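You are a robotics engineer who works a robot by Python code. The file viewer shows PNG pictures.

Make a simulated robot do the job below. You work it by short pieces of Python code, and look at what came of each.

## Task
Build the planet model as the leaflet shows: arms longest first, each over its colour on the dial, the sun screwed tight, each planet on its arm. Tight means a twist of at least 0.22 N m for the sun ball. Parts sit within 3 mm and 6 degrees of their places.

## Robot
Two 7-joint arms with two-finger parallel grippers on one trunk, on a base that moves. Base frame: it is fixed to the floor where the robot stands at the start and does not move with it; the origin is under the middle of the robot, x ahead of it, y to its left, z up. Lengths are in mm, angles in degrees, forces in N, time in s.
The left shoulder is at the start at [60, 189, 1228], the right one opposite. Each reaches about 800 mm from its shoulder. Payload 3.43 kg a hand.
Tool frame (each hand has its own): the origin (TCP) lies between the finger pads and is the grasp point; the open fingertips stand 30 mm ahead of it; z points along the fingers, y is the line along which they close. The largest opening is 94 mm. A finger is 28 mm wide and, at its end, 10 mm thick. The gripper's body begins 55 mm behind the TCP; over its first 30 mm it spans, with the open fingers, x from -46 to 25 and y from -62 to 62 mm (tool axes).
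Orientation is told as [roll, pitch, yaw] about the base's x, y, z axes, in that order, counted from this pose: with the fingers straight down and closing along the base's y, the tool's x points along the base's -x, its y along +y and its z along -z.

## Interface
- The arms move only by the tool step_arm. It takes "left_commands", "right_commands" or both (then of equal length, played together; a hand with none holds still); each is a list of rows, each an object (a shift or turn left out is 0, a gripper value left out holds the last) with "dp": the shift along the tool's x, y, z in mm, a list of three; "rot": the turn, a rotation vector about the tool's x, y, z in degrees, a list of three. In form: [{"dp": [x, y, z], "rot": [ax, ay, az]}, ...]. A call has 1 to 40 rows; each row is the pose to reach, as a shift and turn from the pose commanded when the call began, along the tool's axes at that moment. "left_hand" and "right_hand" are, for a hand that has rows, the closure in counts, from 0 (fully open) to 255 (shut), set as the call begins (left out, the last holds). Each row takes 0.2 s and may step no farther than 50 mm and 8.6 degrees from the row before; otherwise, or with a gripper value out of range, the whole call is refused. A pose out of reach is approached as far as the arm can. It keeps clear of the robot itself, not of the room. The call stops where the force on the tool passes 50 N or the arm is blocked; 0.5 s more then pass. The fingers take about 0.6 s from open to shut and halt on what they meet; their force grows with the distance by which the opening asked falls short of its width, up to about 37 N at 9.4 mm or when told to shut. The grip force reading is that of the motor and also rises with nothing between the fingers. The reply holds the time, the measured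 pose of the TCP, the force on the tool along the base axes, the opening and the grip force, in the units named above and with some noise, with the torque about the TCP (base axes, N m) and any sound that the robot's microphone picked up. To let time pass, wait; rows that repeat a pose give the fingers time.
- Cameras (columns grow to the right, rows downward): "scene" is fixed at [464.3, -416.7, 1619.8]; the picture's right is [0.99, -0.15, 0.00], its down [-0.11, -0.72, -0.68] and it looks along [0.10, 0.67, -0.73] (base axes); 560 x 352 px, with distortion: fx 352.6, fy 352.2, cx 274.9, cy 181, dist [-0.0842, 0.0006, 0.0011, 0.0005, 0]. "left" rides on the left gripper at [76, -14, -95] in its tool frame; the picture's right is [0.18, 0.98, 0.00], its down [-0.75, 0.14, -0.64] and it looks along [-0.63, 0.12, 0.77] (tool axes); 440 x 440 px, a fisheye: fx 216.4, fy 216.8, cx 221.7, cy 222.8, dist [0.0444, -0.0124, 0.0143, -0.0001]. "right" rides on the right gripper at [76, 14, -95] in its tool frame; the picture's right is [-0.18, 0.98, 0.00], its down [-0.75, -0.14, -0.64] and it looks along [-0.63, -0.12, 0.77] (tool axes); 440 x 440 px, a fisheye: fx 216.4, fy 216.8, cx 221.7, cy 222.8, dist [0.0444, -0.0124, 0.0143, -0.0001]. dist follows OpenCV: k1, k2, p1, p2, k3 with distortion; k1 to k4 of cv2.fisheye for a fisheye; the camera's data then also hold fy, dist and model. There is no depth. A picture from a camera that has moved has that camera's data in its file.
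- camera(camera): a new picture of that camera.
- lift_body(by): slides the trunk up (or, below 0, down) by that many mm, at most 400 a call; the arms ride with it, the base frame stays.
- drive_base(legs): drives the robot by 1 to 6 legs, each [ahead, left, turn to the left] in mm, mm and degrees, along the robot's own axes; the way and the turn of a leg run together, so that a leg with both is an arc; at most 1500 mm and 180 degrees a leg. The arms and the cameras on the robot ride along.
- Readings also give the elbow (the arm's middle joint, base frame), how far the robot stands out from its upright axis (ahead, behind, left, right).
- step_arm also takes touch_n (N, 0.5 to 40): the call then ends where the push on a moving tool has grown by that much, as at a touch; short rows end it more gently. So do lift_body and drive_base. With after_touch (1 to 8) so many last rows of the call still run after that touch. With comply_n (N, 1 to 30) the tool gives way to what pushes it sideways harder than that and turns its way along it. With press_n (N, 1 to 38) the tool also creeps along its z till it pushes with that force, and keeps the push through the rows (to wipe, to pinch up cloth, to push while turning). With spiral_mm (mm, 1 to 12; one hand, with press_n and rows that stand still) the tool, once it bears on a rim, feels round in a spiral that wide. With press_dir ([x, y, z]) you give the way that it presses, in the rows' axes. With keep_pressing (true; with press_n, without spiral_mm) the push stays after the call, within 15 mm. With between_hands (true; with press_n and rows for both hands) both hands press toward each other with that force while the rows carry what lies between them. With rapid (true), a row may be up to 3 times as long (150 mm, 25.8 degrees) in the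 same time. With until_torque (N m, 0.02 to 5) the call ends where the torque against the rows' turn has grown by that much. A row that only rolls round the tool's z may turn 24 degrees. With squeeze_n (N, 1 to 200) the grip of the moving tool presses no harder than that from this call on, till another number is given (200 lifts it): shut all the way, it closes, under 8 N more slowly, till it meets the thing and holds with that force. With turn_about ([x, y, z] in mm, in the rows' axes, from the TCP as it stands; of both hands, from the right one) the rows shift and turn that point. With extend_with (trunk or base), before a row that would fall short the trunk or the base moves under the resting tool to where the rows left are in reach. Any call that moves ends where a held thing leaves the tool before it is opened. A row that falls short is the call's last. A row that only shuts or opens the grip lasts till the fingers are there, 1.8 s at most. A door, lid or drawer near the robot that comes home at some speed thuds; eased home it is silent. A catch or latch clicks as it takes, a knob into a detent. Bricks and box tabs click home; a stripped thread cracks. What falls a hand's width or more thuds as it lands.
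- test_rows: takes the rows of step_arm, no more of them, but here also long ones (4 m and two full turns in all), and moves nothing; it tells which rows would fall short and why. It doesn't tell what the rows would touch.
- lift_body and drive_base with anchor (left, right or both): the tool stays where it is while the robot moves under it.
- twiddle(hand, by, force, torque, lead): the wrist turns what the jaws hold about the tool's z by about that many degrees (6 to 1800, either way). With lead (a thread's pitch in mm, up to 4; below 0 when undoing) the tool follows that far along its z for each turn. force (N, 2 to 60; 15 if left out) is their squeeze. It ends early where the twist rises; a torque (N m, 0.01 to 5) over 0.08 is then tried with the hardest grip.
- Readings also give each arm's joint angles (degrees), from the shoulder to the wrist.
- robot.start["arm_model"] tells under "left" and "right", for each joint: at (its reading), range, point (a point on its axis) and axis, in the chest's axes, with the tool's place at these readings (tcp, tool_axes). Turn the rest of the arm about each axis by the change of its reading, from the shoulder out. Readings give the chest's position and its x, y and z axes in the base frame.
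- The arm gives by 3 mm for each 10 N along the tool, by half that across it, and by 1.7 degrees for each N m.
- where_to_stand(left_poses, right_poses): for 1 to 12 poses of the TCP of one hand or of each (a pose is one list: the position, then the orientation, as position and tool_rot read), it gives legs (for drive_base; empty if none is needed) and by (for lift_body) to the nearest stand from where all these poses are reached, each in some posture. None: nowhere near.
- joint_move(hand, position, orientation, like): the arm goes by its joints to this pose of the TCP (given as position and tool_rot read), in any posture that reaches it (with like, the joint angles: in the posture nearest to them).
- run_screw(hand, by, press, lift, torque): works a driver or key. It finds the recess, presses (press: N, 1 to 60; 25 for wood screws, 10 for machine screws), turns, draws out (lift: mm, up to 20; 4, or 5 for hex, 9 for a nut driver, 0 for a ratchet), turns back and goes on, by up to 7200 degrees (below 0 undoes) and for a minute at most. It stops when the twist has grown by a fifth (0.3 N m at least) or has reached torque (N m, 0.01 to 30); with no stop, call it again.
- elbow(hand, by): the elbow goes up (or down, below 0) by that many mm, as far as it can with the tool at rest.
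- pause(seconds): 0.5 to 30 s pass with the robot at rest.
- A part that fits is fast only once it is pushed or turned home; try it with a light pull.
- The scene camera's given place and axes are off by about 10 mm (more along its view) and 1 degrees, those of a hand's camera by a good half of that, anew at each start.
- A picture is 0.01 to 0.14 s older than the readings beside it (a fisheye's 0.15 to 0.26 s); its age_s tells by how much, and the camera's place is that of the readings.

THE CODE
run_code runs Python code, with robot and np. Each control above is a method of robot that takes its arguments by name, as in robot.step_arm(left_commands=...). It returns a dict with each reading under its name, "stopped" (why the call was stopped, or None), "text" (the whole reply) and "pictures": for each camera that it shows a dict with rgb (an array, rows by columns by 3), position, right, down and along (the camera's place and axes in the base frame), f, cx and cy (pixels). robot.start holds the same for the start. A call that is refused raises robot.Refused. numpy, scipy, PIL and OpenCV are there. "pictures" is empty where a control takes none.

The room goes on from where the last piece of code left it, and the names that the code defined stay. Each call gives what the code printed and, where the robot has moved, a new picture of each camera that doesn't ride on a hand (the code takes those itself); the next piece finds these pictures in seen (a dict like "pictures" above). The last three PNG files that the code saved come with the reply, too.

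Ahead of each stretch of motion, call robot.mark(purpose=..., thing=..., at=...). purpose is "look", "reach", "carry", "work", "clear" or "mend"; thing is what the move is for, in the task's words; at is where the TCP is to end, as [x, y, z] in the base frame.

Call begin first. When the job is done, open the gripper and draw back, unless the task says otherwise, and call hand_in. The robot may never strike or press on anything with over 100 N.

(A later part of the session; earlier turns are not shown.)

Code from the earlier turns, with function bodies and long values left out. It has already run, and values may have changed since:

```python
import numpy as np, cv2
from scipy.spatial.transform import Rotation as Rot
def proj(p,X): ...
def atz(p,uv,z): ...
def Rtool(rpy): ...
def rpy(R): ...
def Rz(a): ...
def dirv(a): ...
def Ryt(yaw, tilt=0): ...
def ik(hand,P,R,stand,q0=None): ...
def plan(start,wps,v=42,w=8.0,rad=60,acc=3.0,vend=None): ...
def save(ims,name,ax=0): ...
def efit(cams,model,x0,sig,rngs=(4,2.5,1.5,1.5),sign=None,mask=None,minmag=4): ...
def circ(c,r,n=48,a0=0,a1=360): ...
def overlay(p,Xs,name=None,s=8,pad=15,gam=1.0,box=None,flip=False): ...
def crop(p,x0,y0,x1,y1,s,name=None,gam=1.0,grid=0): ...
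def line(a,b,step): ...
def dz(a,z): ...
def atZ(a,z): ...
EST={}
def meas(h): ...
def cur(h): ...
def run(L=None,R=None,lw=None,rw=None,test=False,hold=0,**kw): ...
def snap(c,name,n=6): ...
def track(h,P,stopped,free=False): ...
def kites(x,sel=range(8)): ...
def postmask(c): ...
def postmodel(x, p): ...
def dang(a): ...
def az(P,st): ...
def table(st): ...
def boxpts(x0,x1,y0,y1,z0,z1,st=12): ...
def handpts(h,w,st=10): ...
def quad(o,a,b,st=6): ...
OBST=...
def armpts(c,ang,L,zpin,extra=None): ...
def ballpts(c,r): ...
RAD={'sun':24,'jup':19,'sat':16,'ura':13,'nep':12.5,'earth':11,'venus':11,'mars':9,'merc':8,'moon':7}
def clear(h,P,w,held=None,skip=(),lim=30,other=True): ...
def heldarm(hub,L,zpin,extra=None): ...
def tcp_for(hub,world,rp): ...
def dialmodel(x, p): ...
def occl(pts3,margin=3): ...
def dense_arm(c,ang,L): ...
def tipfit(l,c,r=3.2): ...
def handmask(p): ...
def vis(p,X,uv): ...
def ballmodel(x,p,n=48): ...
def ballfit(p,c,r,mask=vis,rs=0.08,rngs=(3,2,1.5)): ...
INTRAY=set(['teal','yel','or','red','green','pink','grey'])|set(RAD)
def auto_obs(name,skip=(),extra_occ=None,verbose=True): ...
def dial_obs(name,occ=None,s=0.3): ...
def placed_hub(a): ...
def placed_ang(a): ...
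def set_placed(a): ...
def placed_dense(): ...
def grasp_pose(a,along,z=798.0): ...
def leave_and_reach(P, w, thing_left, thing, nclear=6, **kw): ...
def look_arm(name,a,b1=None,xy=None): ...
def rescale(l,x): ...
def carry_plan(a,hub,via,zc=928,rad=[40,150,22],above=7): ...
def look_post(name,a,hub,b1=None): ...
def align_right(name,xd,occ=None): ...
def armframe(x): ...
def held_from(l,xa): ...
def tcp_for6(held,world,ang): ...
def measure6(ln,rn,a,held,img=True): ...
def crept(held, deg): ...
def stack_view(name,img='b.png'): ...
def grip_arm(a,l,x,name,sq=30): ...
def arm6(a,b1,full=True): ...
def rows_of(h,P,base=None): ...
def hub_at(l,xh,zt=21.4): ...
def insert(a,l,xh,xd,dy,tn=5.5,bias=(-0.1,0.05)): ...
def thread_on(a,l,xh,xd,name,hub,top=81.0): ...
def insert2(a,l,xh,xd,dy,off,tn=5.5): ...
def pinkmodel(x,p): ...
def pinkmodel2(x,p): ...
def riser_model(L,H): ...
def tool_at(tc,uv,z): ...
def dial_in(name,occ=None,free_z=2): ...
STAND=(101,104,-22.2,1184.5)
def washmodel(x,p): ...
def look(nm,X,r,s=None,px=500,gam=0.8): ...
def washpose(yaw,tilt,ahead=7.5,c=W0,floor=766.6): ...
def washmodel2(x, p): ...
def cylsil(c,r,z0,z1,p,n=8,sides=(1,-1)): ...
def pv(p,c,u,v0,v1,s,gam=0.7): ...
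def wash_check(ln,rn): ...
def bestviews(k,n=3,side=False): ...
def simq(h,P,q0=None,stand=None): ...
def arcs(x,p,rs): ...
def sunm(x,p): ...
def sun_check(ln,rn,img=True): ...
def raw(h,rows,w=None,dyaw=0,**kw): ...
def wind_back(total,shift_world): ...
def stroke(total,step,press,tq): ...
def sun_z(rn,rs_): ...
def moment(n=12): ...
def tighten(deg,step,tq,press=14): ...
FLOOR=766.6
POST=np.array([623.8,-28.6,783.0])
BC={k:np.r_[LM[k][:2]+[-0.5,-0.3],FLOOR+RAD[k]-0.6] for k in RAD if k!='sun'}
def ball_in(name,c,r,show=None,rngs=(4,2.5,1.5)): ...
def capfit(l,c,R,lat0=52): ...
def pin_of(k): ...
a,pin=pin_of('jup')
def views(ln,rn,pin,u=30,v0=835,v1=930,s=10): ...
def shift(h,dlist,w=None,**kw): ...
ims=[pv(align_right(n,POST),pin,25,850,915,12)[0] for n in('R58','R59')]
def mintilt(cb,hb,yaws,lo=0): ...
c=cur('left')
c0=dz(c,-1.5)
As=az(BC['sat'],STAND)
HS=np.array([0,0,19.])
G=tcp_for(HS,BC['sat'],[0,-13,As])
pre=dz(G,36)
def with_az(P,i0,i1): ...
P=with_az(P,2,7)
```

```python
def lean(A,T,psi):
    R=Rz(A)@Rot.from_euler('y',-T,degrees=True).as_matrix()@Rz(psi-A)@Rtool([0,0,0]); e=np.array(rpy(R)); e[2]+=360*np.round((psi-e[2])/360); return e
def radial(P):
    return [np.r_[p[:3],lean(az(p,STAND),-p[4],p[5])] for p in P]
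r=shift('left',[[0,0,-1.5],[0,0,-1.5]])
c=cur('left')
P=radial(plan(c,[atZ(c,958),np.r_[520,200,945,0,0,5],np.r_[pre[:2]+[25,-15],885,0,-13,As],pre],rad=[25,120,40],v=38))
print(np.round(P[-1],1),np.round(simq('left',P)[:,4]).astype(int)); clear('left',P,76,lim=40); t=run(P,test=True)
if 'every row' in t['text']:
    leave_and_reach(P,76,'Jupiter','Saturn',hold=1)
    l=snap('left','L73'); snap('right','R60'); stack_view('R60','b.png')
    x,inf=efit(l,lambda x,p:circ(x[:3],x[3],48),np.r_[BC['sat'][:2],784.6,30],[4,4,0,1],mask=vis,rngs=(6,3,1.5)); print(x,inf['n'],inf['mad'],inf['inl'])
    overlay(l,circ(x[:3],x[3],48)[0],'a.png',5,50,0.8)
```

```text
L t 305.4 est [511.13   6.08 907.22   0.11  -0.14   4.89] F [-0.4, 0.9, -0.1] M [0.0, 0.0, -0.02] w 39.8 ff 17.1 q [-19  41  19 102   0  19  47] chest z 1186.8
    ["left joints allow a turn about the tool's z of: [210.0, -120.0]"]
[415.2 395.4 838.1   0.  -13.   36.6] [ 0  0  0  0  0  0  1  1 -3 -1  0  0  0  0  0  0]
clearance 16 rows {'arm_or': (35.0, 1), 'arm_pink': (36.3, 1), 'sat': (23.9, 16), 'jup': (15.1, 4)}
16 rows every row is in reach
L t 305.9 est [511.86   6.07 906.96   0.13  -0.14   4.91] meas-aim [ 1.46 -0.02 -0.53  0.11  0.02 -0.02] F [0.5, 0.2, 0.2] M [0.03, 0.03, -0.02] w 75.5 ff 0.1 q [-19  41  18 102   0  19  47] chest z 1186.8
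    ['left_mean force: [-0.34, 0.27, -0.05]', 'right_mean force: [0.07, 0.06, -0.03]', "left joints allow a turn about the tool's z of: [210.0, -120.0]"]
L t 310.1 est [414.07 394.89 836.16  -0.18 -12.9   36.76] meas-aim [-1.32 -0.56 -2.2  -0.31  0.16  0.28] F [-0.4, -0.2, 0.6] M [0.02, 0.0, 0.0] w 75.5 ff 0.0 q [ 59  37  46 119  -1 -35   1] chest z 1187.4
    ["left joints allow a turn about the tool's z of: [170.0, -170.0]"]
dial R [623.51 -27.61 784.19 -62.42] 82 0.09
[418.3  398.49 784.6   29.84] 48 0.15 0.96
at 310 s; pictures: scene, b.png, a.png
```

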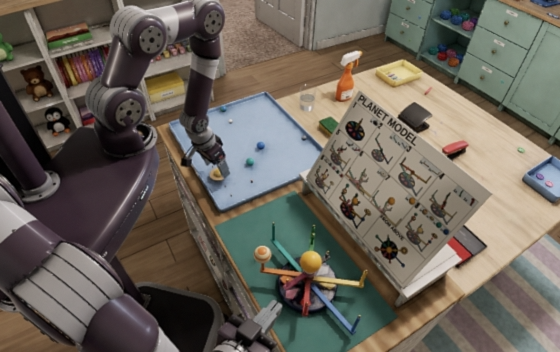

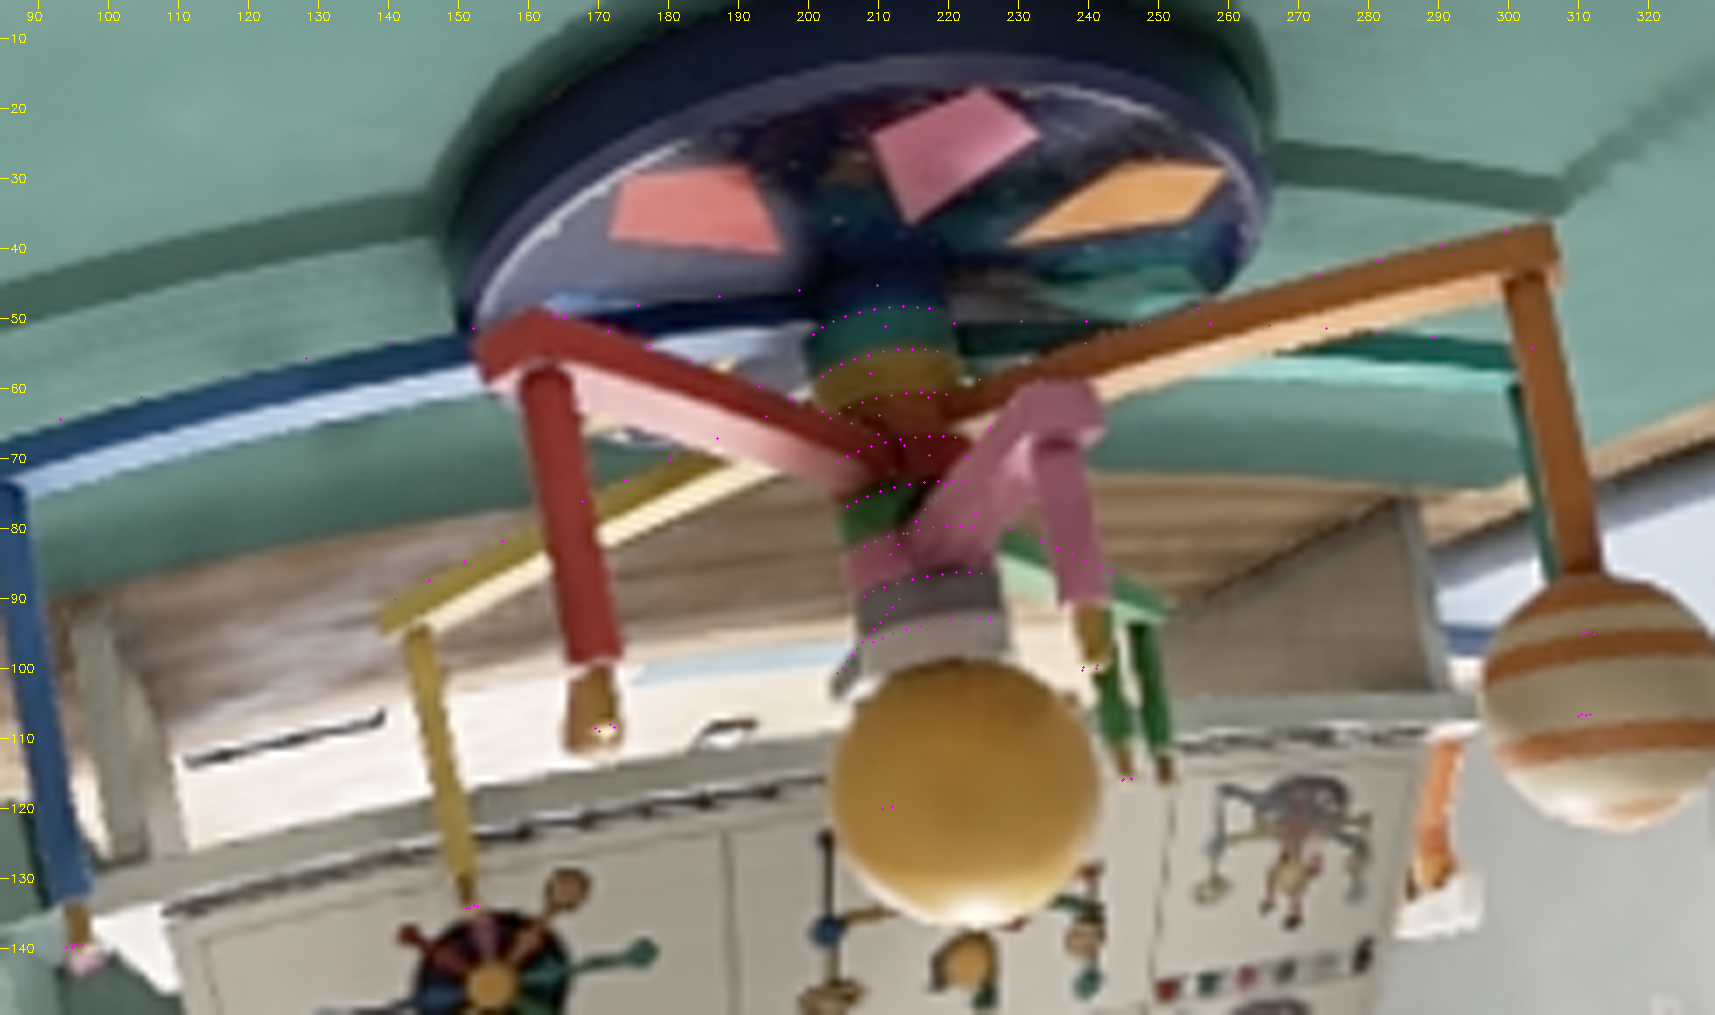

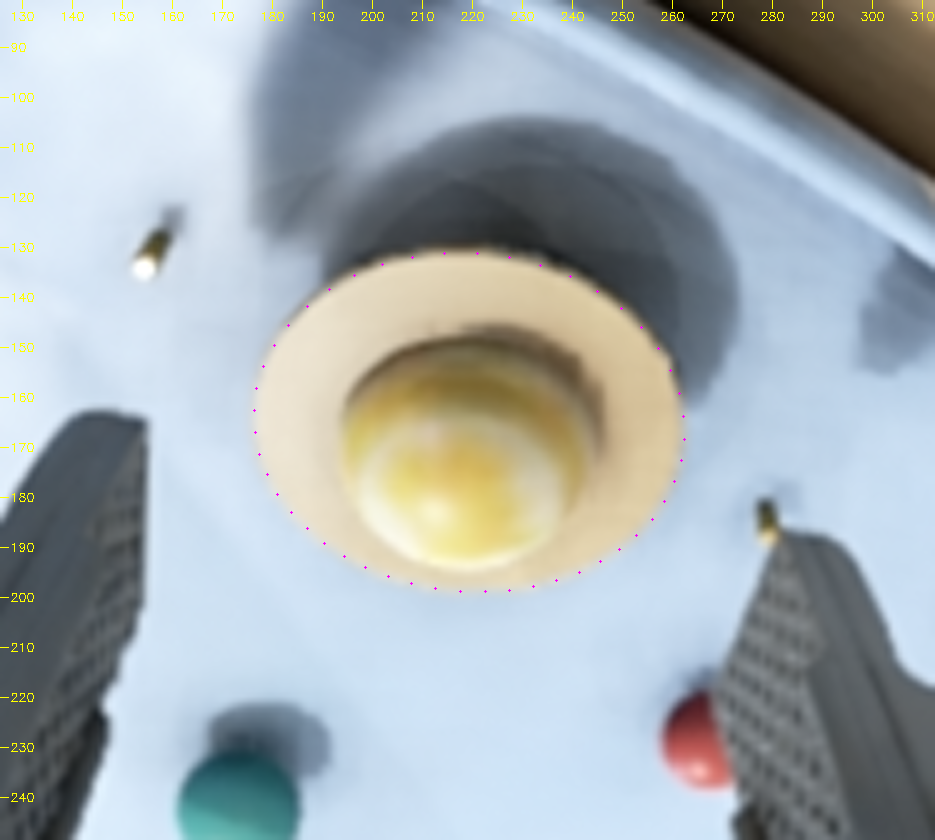

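```python
for base,tip in(((159,127.5),(154.2,134)),((279,181.5),(279.5,187.5))):
    b=atz(l,base,FLOOR); b=np.ravel(b); zs=np.arange(FLOOR,790,0.2); e=[np.linalg.norm(proj(l,np.r_[b[:2],z])[0]-tip) for z in zs]
    print(b,zs[np.argmin(e)],min(e),'rel',(b-x[:3])@dirv(As),(b-x[:3])@dirv(As+90))
```

```text
[434.54 352.05 766.6 ] 776.6000000000023 1.0664480182508502 rel -14.648308179789296 -46.956963423367604
[398.52 449.78 766.6 ] 773.8000000000017 0.6409349282607522 rel 14.691994723350398 52.9758224453228
at 310 s; pictures: none, as the robot has not moved
```

```python
HS=np.array([3,0,24.]); c=cur('left'); g=tcp_for(HS,np.r_[x[:2],784.2],[0,-13,As])
robot.mark(purpose='reach',thing='Saturn',at=[float(v) for v in g[:3]])
run(plan(c,[atZ(g,820),g],v=14,rad=8),lw=68,hold=2)
def ring_in(name,c,show='a.png',tilt=0):
    l=snap('left',name)
    def m(x,p):
        Q=Rot.from_rotvec(np.radians([x[4],x[5],0])).as_matrix(); X,T=circ(np.zeros(3),x[3],56); return X@Q.T+x[:3],T@Q.T
    x,inf=efit(l,m,np.r_[c,29.85,0,0],[3,3,0,1,tilt,tilt],mask=vis,rngs=(4,2.5,1.5)); print(name,x,inf['n'],inf['mad'],inf['inl'],'tool',l['Rt'].T@(x[:3]-l['tcp']))
    if show: overlay(l,m(x,l)[0],show,5,30,0.8)
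    return l,x
l,x=ring_in('L74',np.r_[x[:2],784.6])
```

```text
L t 311.6 est [416.65 397.75 808.6    0.03 -13.03  36.66] meas-aim [ 0.69  1.52  0.7   0.11 -0.09  0.21] F [-1.0, 0.4, 0.6] M [-0.02, -0.01, -0.01] w 67.8 ff 0.1 q [ 59  42  48 114   0 -37   0] chest z 1187.4
    ['left_mean force: [-0.21, 0.15, 0.28]', 'right_mean force: [0.2, -0.41, 0.05]', "left joints allow a turn about the tool's z of: [170.0, -170.0]"]
L74 [418.17 398.56 784.6   29.7    0.     0.  ] 52 0.13 0.87 tool [ 3.75 -0.27 23.76]
at 312 s; pictures: scene, a.png
```

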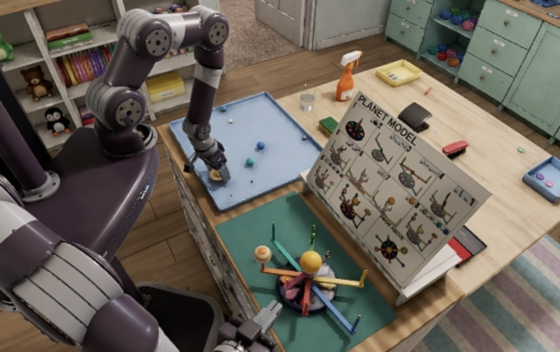

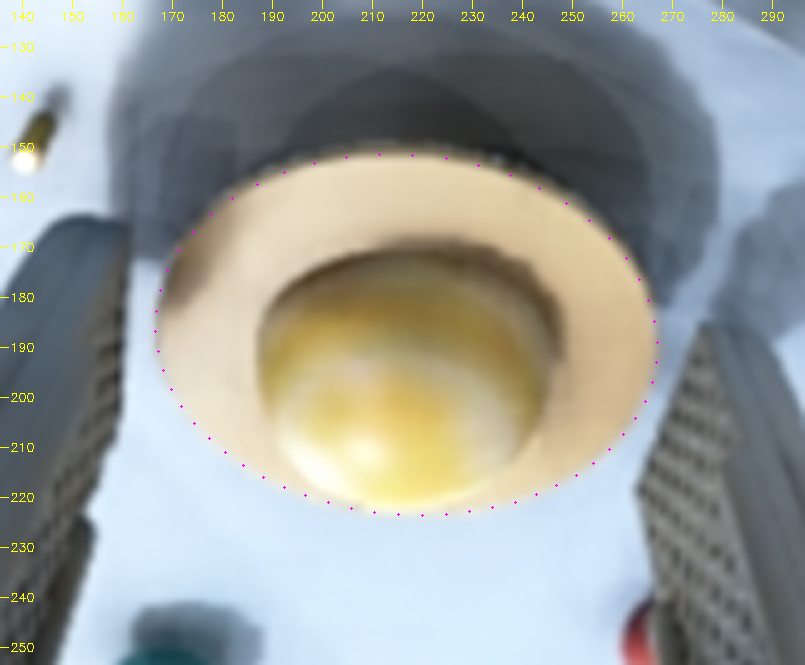

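```python
r=run([cur('left')],lw=0,hold=1,squeeze_n=15)
l,x=ring_in('L75',x[:3],tilt=3)
HB=l['Rt'].T@(x[:3]-[0,0,1.0]-l['tcp']); a,pin=pin_of('sat'); OBST.pop('sat',None); INTRAY.discard('sat'); Ap=az(pin,STAND)
c=cur('left'); pre=tcp_for(HB,pin+[0,0,17+6],[0,-13,Ap])
P=radial(plan(c,[dz(c,60),np.r_[610,200,975,0,-13,-8],np.r_[pre[:2]+[-14,12],975,0,-13,Ap],pre],rad=[35,120,35]))
held=np.vstack([ballpts(HB,17),circ(np.zeros(3),30,40)[0]@Ryt(0,13)+HB])
clear('left',P,60,held,lim=45); t=run(P,test=True); print(np.round(P)); print(np.round(simq('left',P)[:,4]).astype(int))
```

```text
L t 312.6 est [416.77 397.9  808.84   0.08 -13.    36.68] meas-aim [0.36 0.47 0.74 0.17 0.08 0.07] F [0.1, 0.1, -0.3] M [0.01, 0.01, 0.01] w 58.6 ff 13.8 q [ 59  42  48 114   0 -36   0] chest z 1187.4
    ['left_mean force: [-0.13, -0.13, -0.24]', 'right_mean force: [0.1, 0.02, -0.07]', "left joints allow a turn about the tool's z of: [170.0, -170.0]"]
L75 [417.9  399.1  784.6   29.74   0.07   0.06] 37 0.11 0.97 tool [ 3.87  0.25 23.99]
clearance 19 rows {'leaflet': (38.2, 19), 'arm_yel': (8.2, 19), 'mars': (44.4, 1)}
19 rows every row is in reach
[[417. 398. 816.   0. -13.  37.]
 [417. 398. 837.   0. -13.  37.]
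 [426. 389. 869.  -0. -13.  35.]
 [451. 363. 888.  -1. -13.  29.]
 [479. 334. 903.  -1. -13.  22.]
 [506. 306. 918.  -1. -13.  16.]
 [533. 278. 933.  -1. -13.  10.]
 [560. 249. 947.  -1. -13.   4.]
 [586. 218. 958.  -1. -13.  -2.]
 [610. 184. 966.  -1. -13.  -7.]
 [632. 149. 972.  -1. -13. -12.]
 [652. 113. 975.  -1. -13. -16.]
 [671.  75. 975.  -1. -13. -20.]
 [689.  37. 975.  -1. -13. -23.]
 [707.  -1. 975.  -0. -13. -27.]
 [726. -38. 973.  -0. -13. -30.]
 [740. -60. 952.   0. -13. -32.]
 [746. -66. 933.   0. -13. -32.]
 [748. -68. 926.  -0. -13. -32.]]
[0 0 0 0 0 0 0 0 0 0 0 0 0 0 0 0 0 0 0]
at 313 s; pictures: scene, a.png
```

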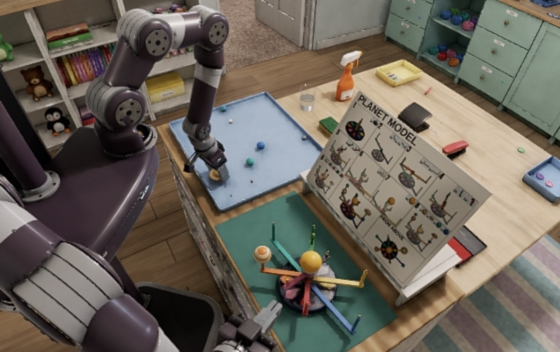

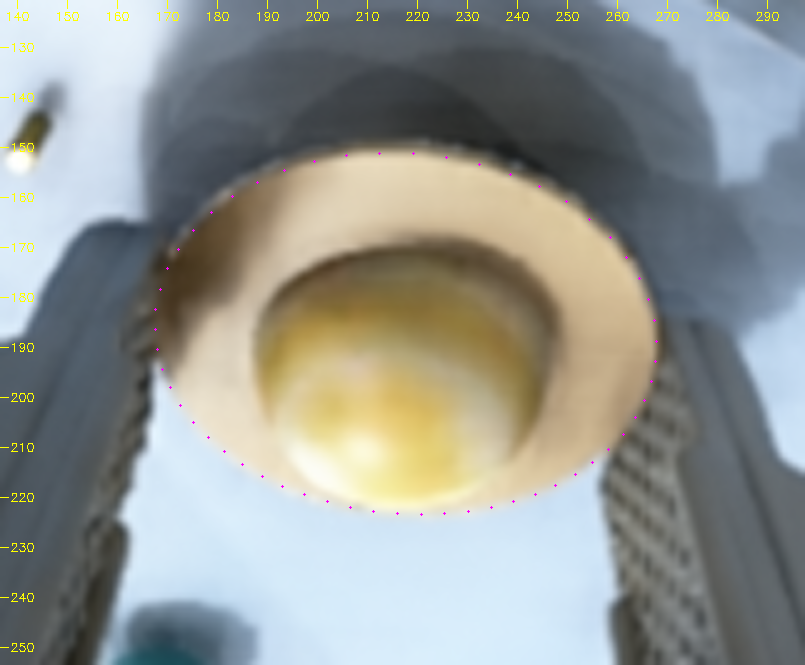

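```python
robot.mark(purpose='carry',thing='Saturn',at=[float(v) for v in pre[:3]-[0,0,15]])
run(P,hold=2)
l,x=ring_in('L76',cur('left')[:3]+Rtool(cur('left')[3:])@HB+[0,0,1],show=None,tilt=3); snap('right','R61'); r=align_right('R61',POST)
a_,eL=pv(l,pin,40,795,935,7); b_,eR=pv(r,pin,40,795,935,7); save([a_,b_],'a.png',1); print(eL,eR); crop(l,0,0,440,440,2,'b.png',0.8);
```

```text
L t 317.3 est [747.67 -68.5  925.87  -0.04 -12.95 -31.81] meas-aim [-0.54 -0.9  -0.4  -0.07  0.09  0.12] F [0.3, 0.8, -0.3] M [0.02, -0.01, 0.0] w 58.6 ff 14.2 q [-10  75   0  46   0  46   0] chest z 1188.4
    ['left_mean force: [0.09, -0.24, -0.24]', 'right_mean force: [0.22, 0.13, -0.01]', "left joints allow a turn about the tool's z of: [170.0, -170.0]"]
L76 [748.94 -69.99 901.62  30.39   2.27  -0.27] 34 0.12 0.82 tool [ 3.62 -0.58 24.05]
dial R [623.77 -26.64 784.13 -62.26] 81 0.09
[-0.42 -0.91  0.  ] [ 0.46 -0.89  0.  ]
at 317 s; pictures: scene, a.png, b.png
```

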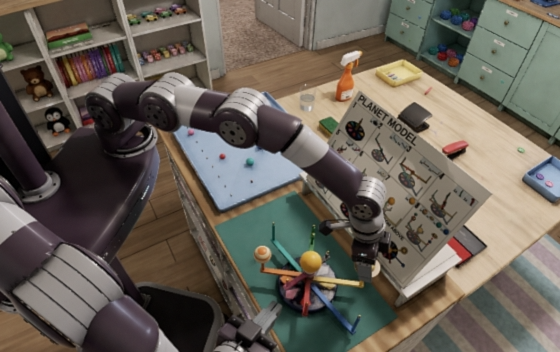

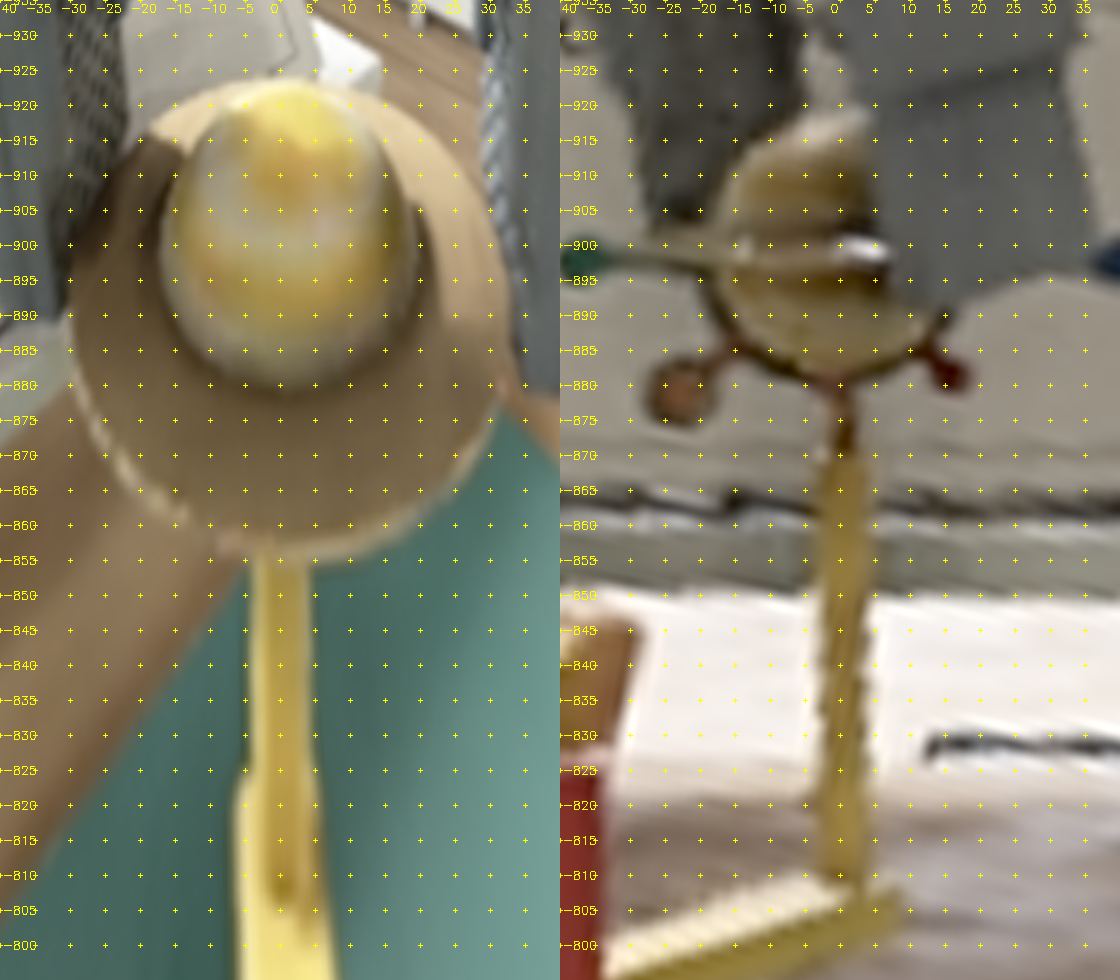

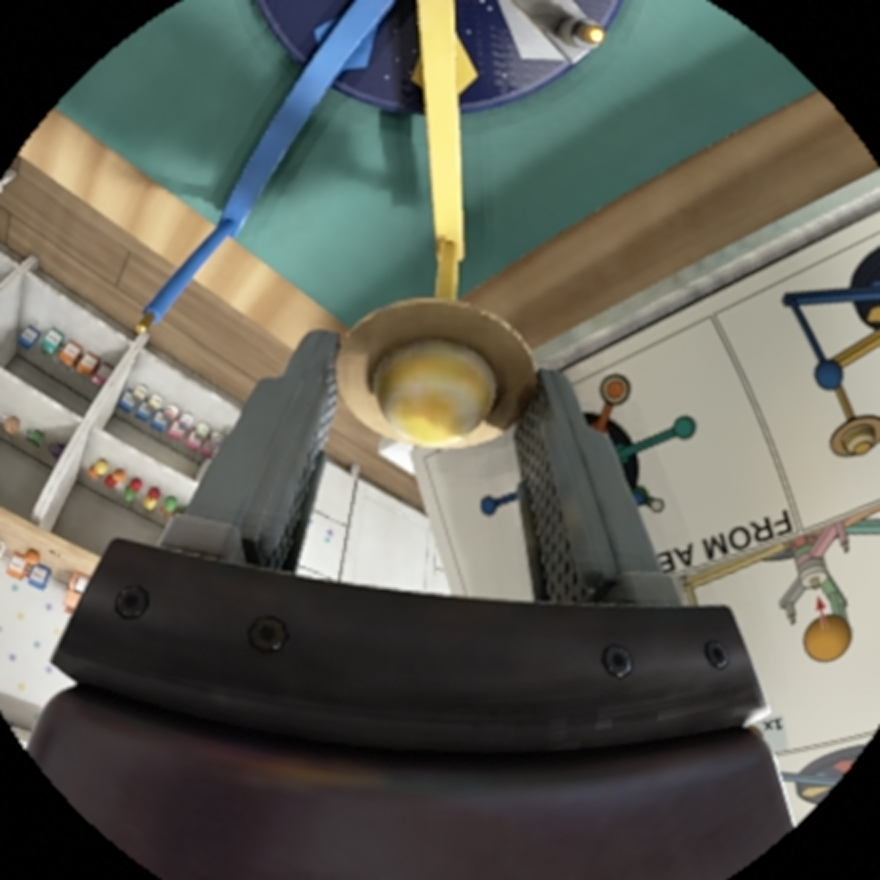

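```python
c=cur('left'); g=c+[2.4,0,-2.5,0,0,0]
run([g],hold=2)
l,r,eL,eR=views('L77','R62',pin,36,795,925,8)
def rdiff(n1,n0,pin,u=36,v0=850,v1=925,s=10):
    a=pv(align_right(n1,POST),pin,u,v0,v1,s)[0].astype(float); b=pv(align_right(n0,POST),pin,u,v0,v1,s)[0].astype(float)
    d=np.clip(np.abs(a-b)*3,0,255); m=(a[...,0]>250)&(a[...,1]>250)&(a[...,2]<5); d[m]=[255,255,0]
    save([a.astype(np.uint8),d.astype(np.uint8)],'b.png',1)
rdiff('R62','R60',pin)
```

```text
L t 318.0 est [749.75 -68.27 923.27  -0.06 -12.94 -31.79] meas-aim [-0.66  0.48 -0.19 -0.03  0.01  0.09] F [0.3, -1.0, -0.9] M [-0.01, 0.01, 0.02] w 58.6 ff 14.0 q [-9 76 -1 45  0 46  0] chest z 1188.4
    ['left_mean force: [0.62, 0.78, 0.0]', 'right_mean force: [-0.09, 0.21, -0.13]', "left joints allow a turn about the tool's z of: [170.0, -170.0]"]
dial R [623.64 -26.63 784.25 -62.23] 81 0.1
dial R [623.64 -26.63 784.25 -62.23] 81 0.1
dial R [623.51 -27.61 784.19 -62.42] 82 0.09
at 318 s; pictures: scene, a.png, b.png
```

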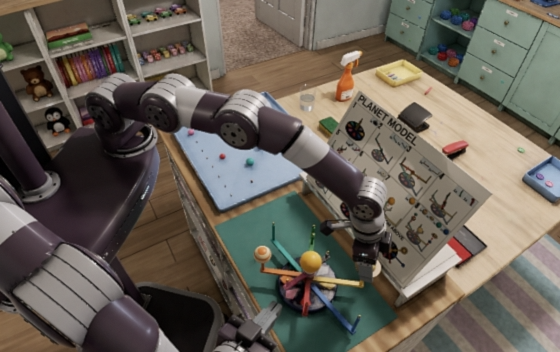

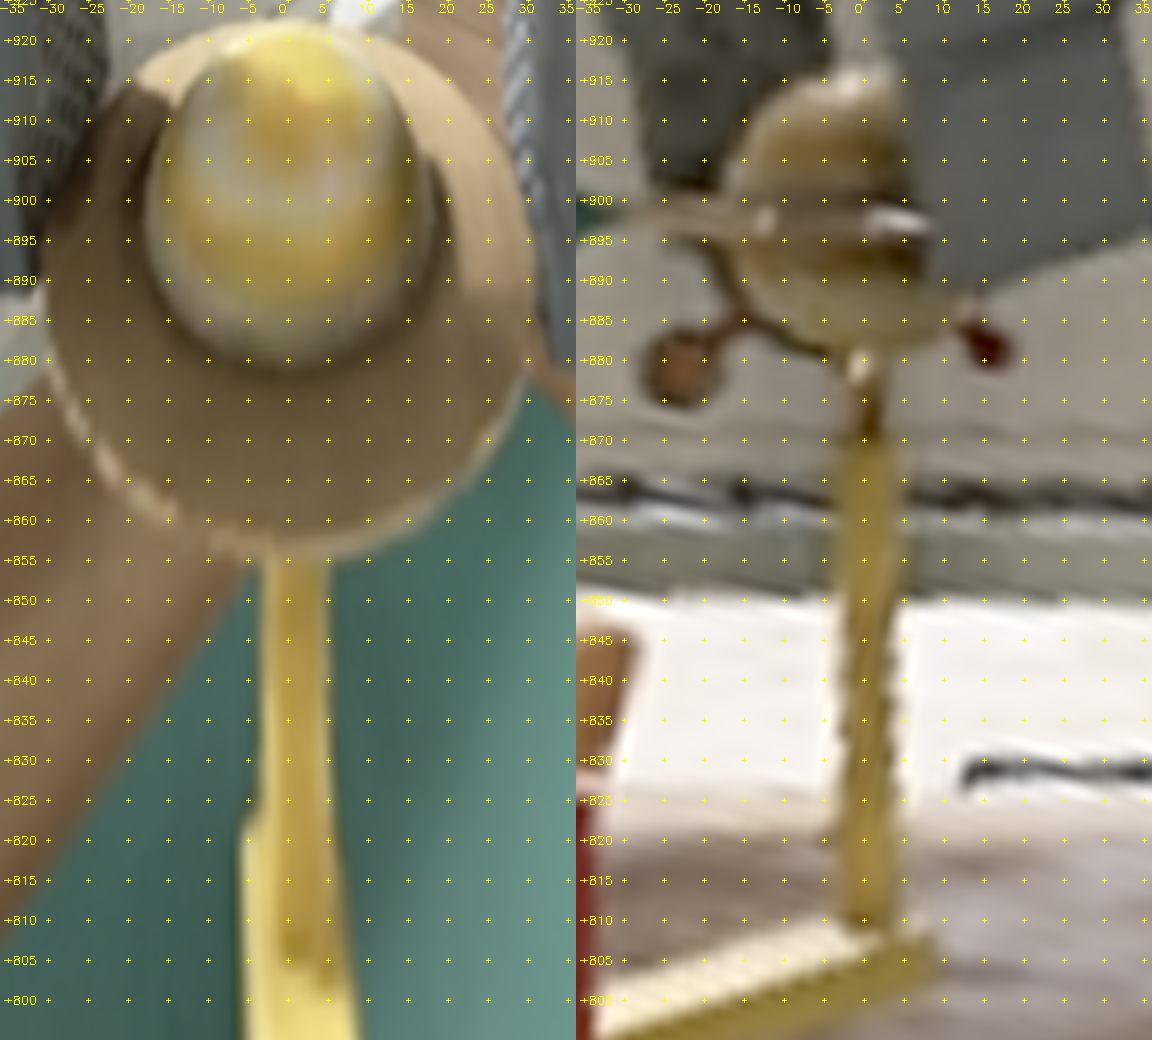

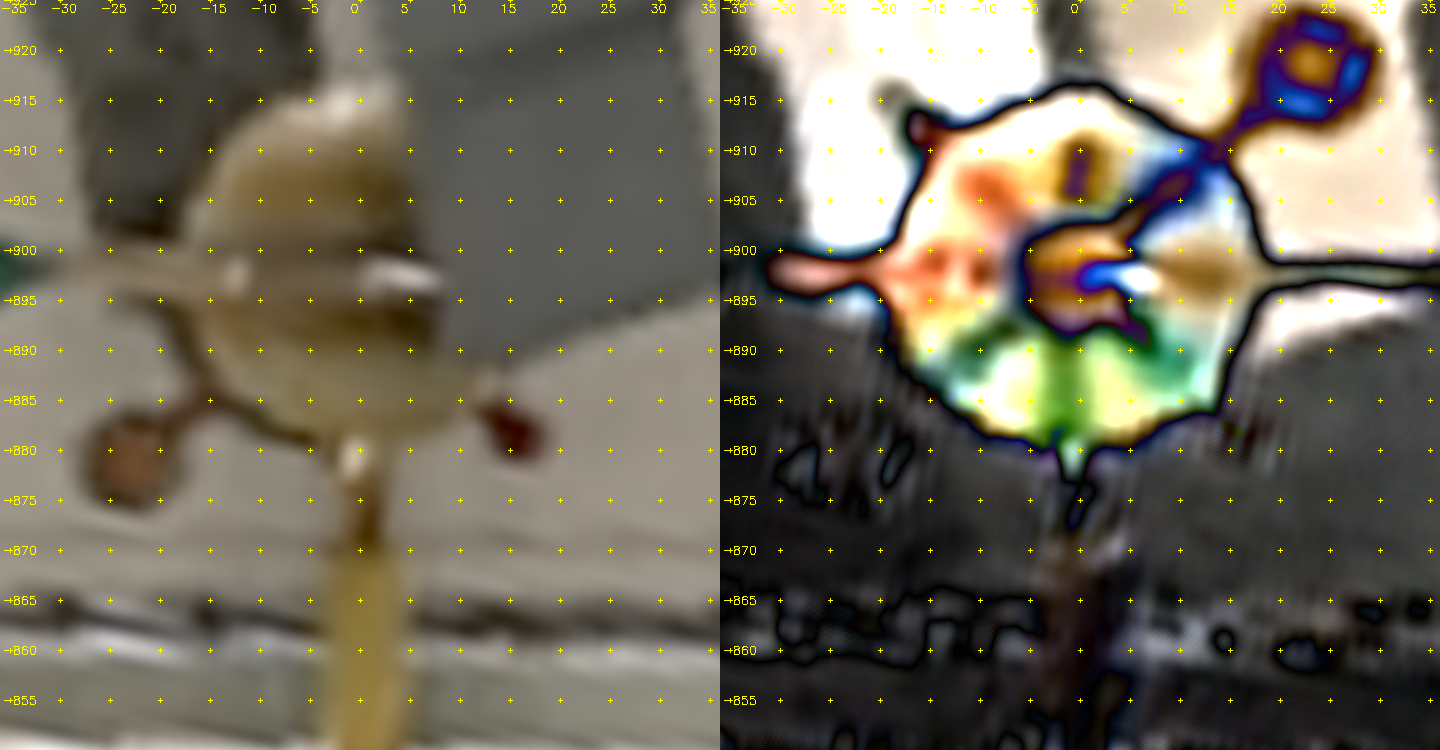

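```python
def seat(dxy,down,touch=4,step=1.3):
    c=cur('left'); g=c+[dxy[0],dxy[1],-0.5,0,0,0]
    r=run([g]+line(g,dz(c,-down),step),touch_n=touch); print('went down',round(c[2]-EST['left'][2],1)); return r
r=seat((-0.3,-0.7),14.5)
l,r,eL,eR=views('L78','R63',pin,36,825,925,9)
```

```text
L t 320.9 est [749.53 -68.49 912.47  -0.06 -12.94 -31.77] meas-aim [-0.47 -0.28  3.68 -0.01 -0.    0.03] F [-0.5, 0.0, 0.1] M [0.01, 0.0, 0.02] w 58.6 ff 13.2 q [-10  78   0  44   0  46   0] chest z 1188.4
    ["left joints allow a turn about the tool's z of: [170.0, -170.0]", "stopped in row 12 (left hand): the force on the tool changed by as much as was asked; the commanded pose now lies on the row's line, as far along as the tool got"]
went down 10.8
dial R [623.55 -26.69 784.3  -62.27] 81 0.09
at 321 s; pictures: scene, a.png
```

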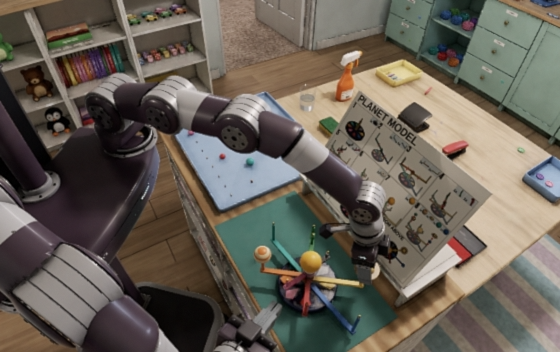

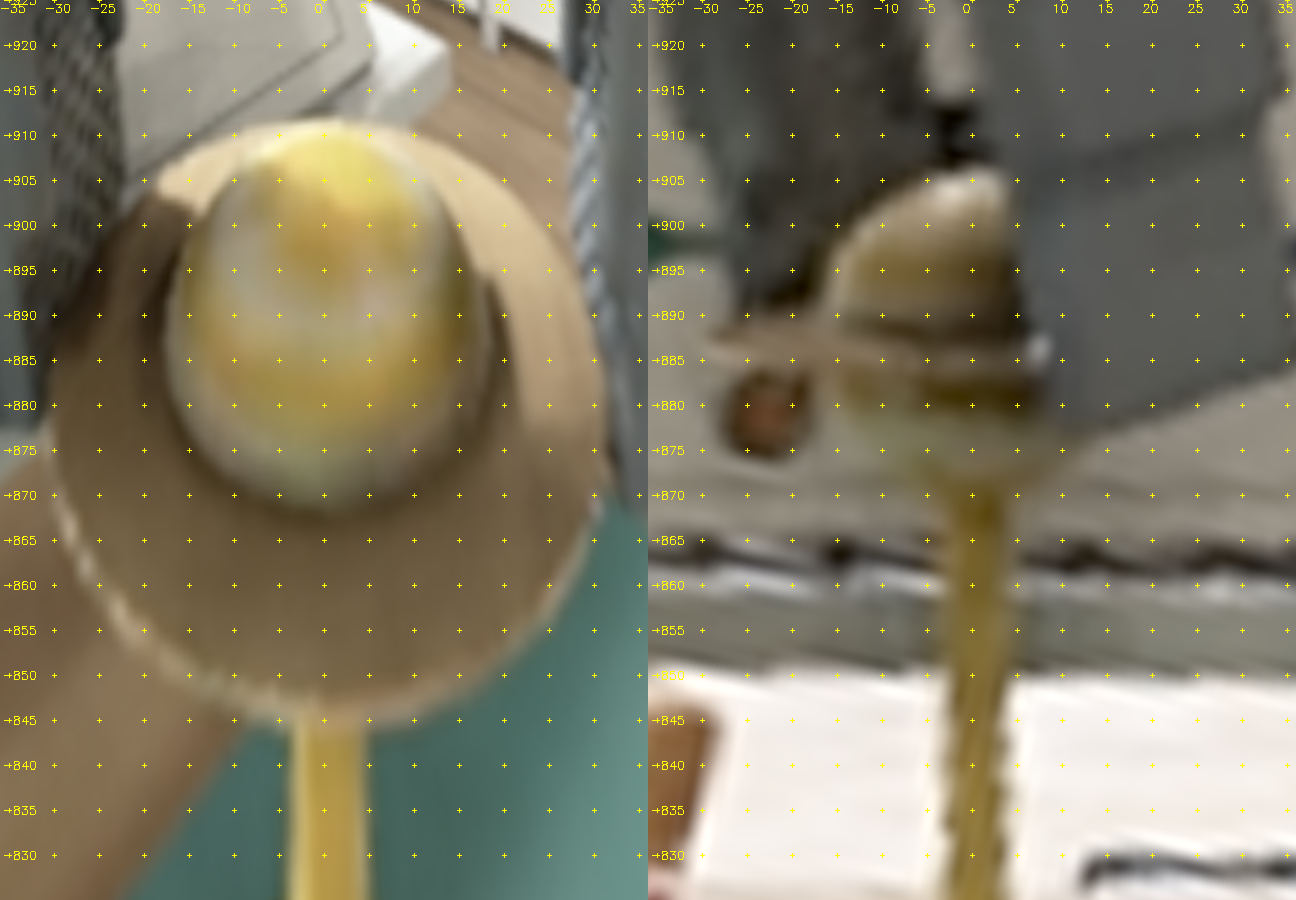

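```python
OBST['sat']=np.vstack([ballpts(pin+[0,0,8.5],17.3),circ(pin+[0,0,8.5],30,60)[0]])
def goto_pre(k,yaw,T,hb,w,prev,name,via,ztop=965,above=36,rad=(25,120,40)):
    c=cur('left'); G=tcp_for(hb,BC[k],[0,-T,yaw]); pre=dz(G,above); d=np.r_[via[:2]]-pre[:2]; d*=28/np.linalg.norm(d)
    Tm=(c[4]-T)/2; P=plan(c,[atZ(c,ztop),np.r_[via,0,Tm,(c[5]+yaw)/2],np.r_[pre[:2]+d,pre[2]+50,0,-T,yaw],pre],rad=list(rad))
    Q=radial(P); n=len(P)
    for i in range(n):
        t=min(1,(i+1)/4,(n-1-i)/4); P[i]=P[i]+(Q[i]-P[i])*t
    cl=clear('left',P,w,lim=35); t=run(P,test=True); print('J5',np.round(simq('left',P)[:,4]).astype(int))
    return P,('every row' in t['text'])
HU=np.array([0,0,19.])
P,ok=goto_pre('ura',25,0,HU,70,'Saturn','Uranus',[610,200,960],ztop=975)
if ok:
    leave_and_reach(P,70,'Saturn','Uranus',hold=1)
    l,cz=ball_in('L79',BC['ura'],RAD['ura'],'a.png',rngs=(5,3,1.5)); snap('right','R64'); stack_view('R64','b.png')
```

```text
clearance 19 rows {'leaflet': (28.8, 1), 'arm_yel': (32.9, 1), 'ura': (28.7, 19), 'sat': (5.0, 1)}
19 rows every row is in reach
J5 [0 0 0 0 0 0 0 0 0 0 0 0 0 0 0 0 0 0 0]
L t 321.4 est [749.55 -68.51 912.49  -0.05 -12.92 -31.77] meas-aim [ 0.1  -0.08  0.08  0.04  0.07  0.02] F [0.0, 0.0, -0.1] M [0.0, -0.02, 0.01] w 70.5 ff 0.1 q [-10  78  -1  44   0  46   0] chest z 1188.4
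    ['left_mean force: [0.21, -0.08, -0.05]', 'right_mean force: [0.26, -0.17, 0.11]', "left joints allow a turn about the tool's z of: [170.0, -170.0]"]
L t 326.4 est [531.94 444.17 835.89   0.12  -0.08  24.82] meas-aim [ 2.99  1.9   0.73  0.19 -0.14 -0.31] F [0.3, -0.9, -0.2] M [0.04, 0.04, 0.0] w 70.5 ff 0.0 q [54 46 29 95 -1  9 -6] chest z 1187.8
    ["left joints allow a turn about the tool's z of: [160.0, -180.0]"]
L79 ball [529.54 444.34 780.2 ] r 14.2 46 0.15 0.96 tool [ 2.19  1.04 55.69]
dial R [623.46 -27.73 784.16 -62.38] 82 0.09
at 326 s; pictures: scene, a.png, b.png
```

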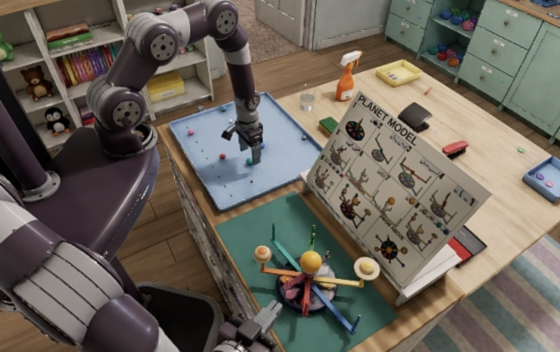

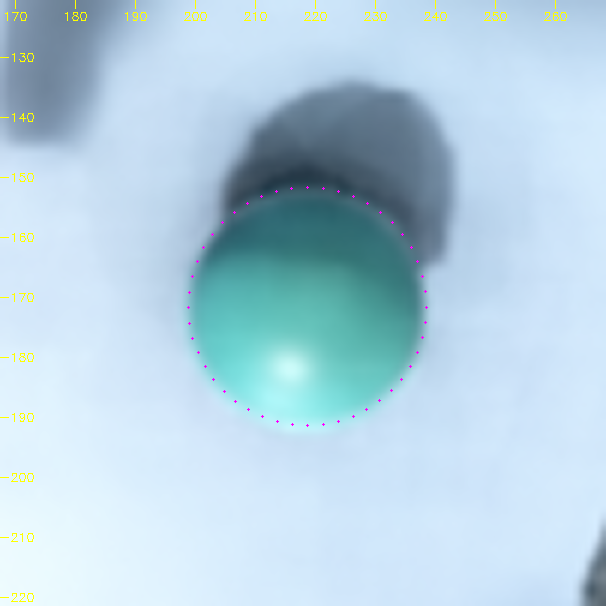

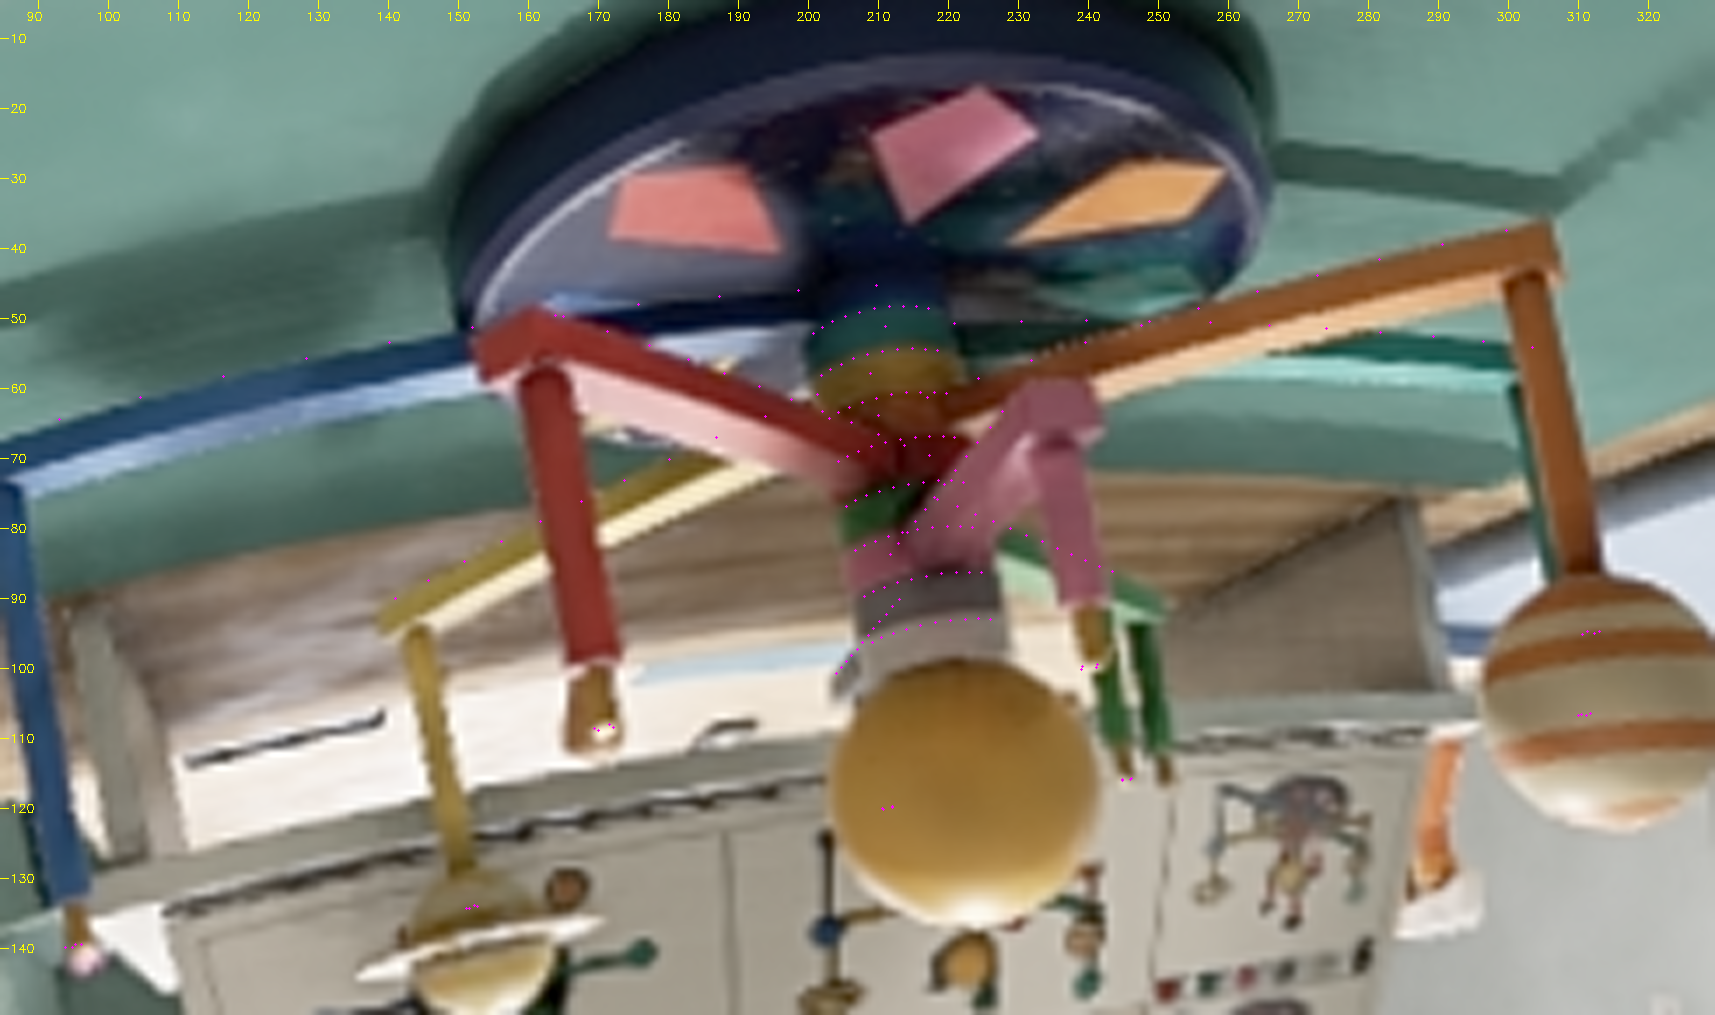

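```python
def down_to(k,cz,yaw,T,hb,w,name,bias=0.6,touch=False):
    c=cur('left'); g=tcp_for(hb,cz+bias*dirv(yaw+90),[0,-T,yaw])
    if touch: run(line(c,dz(g,6),6)+line(dz(g,6),dz(g,-3),1.8),lw=w,touch_n=2)
    else: run(plan(c,[dz(g,16),g],v=16,rad=8),lw=w,hold=2)
    return ball_in(name,cz,RAD[k],'a.png')
l,cz=down_to('ura',cz,25,0,HU,42,'L80')
```

```text
L t 328.0 est [528.55 444.31 798.78   0.     0.1   25.01] meas-aim [-1.46 -1.13 -0.83  0.01  0.33  0.04] F [0.2, -0.3, -0.9] M [-0.02, 0.01, 0.0] w 43.1 ff 0.0 q [54 53 30 91  0  7 -7] chest z 1187.8
    ['left_mean force: [0.17, 0.02, -0.02]', 'right_mean force: [0.06, -0.36, 0.74]', "left joints allow a turn about the tool's z of: [160.0, -180.0]"]
L80 ball [529.64 443.93 780.2 ] r 14.19 48 0.19 1.0 tool [-0.87 -0.8  18.58]
at 328 s; pictures: scene, a.png
```

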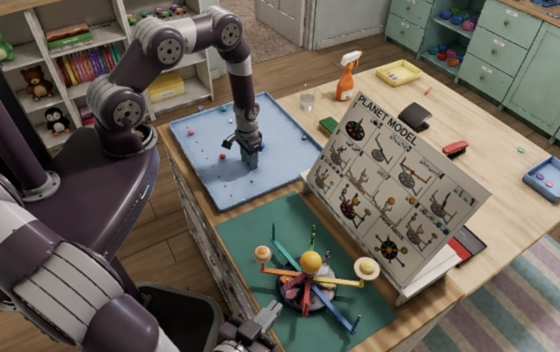

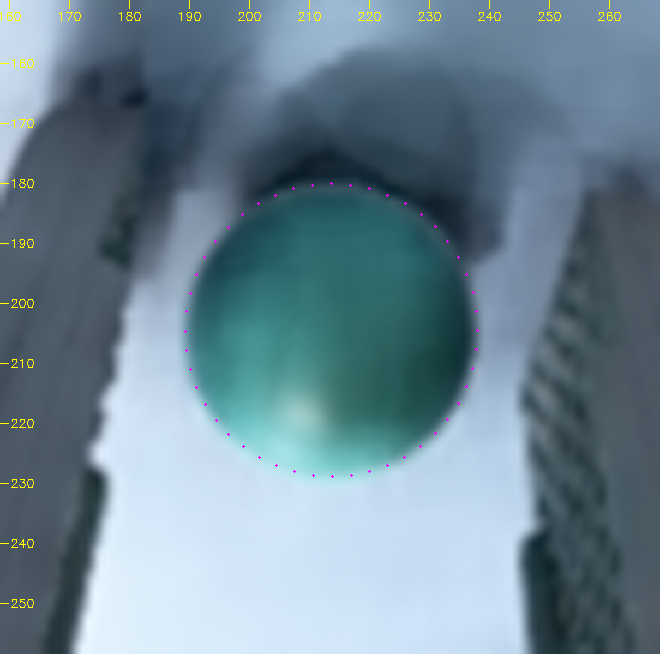

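```python
def grip(k,l,cz,name,sq=15,tol=0.55):
    hb=l['Rt'].T@(cz-l['tcp']); e=hb[1]-0.12
    if abs(e)>tol:
        g=cur('left'); g[:3]+=e*l['Rt'][:,1]; run([g])
    run([cur('left')],lw=0,hold=1,squeeze_n=sq)
    l,cz=ball_in(name,cz,RAD[k],'a.png'); return l,cz,l['Rt'].T@(cz-l['tcp'])
def carry_plan(k,HB,yaw,T,via,ztop=950,gap=5.5,h=None):
    a,pin=pin_of(k); OBST.pop(k,None); INTRAY.discard(k); c=cur('left'); pre=tcp_for(HB,pin+[0,0,(h or RAD[k]-0.3)+gap],[0,-T,yaw]); d=np.r_[via[:2]]-pre[:2]; d*=16/np.linalg.norm(d)
    P=plan(c,[dz(c,60),np.r_[via,0,-T,(c[5]+yaw)/2],np.r_[pre[:2]+d,ztop,0,-T,yaw],pre],rad=[35,120,30])
    Q=radial(P); n=len(P)
    for i in range(n):
        t=min(1,(i+1)/4,(n-1-i)/4); P[i]=P[i]+(Q[i]-P[i])*t
    clear('left',P,2*RAD[k],ballpts(HB,RAD[k]),lim=35); t=run(P,test=True); print('J5',np.round(simq('left',P)[:,4]).astype(int))
    return P,pin,('every row' in t['text'])
l,cz,HB=grip('ura',l,cz,'L81')
P,pin,ok=carry_plan('ura',HB,-15,0,[545,260,925],ztop=945)
```

```text
L t 328.5 est [528.89 443.42 798.6    0.01   0.14  25.03] meas-aim [-0.13 -0.15 -0.52  0.01  0.15  0.07] F [-0.8, -0.2, 0.2] M [-0.01, 0.02, 0.0] w 43.1 ff 0.1 q [54 53 30 91  0  7 -7] chest z 1187.8
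    ["left joints allow a turn about the tool's z of: [160.0, -180.0]"]
L t 329.9 est [528.71 443.34 798.64  -0.05   0.19  25.05] meas-aim [-0.71 -0.29  0.13 -0.2   0.16  0.06] F [0.4, 0.3, 0.4] M [0.0, 0.01, 0.02] w 27.7 ff 13.1 q [54 53 30 91  2  7 -8] chest z 1187.8
    ['left_mean force: [0.04, 0.0, 0.13]', 'right_mean force: [0.17, 0.23, -0.08]', "left joints allow a turn about the tool's z of: [160.0, -180.0]"]
L81 ball [529.71 443.85 780.2 ] r 14.28 25 0.07 0.96 tool [-1.19  0.05 18.43]
clearance 13 rows {'arm_teal': (7.5, 13)}
13 rows every row is in reach
J5 [0 0 0 0 0 0 0 0 0 0 0 0 0]
at 330 s; pictures: scene, a.png
```

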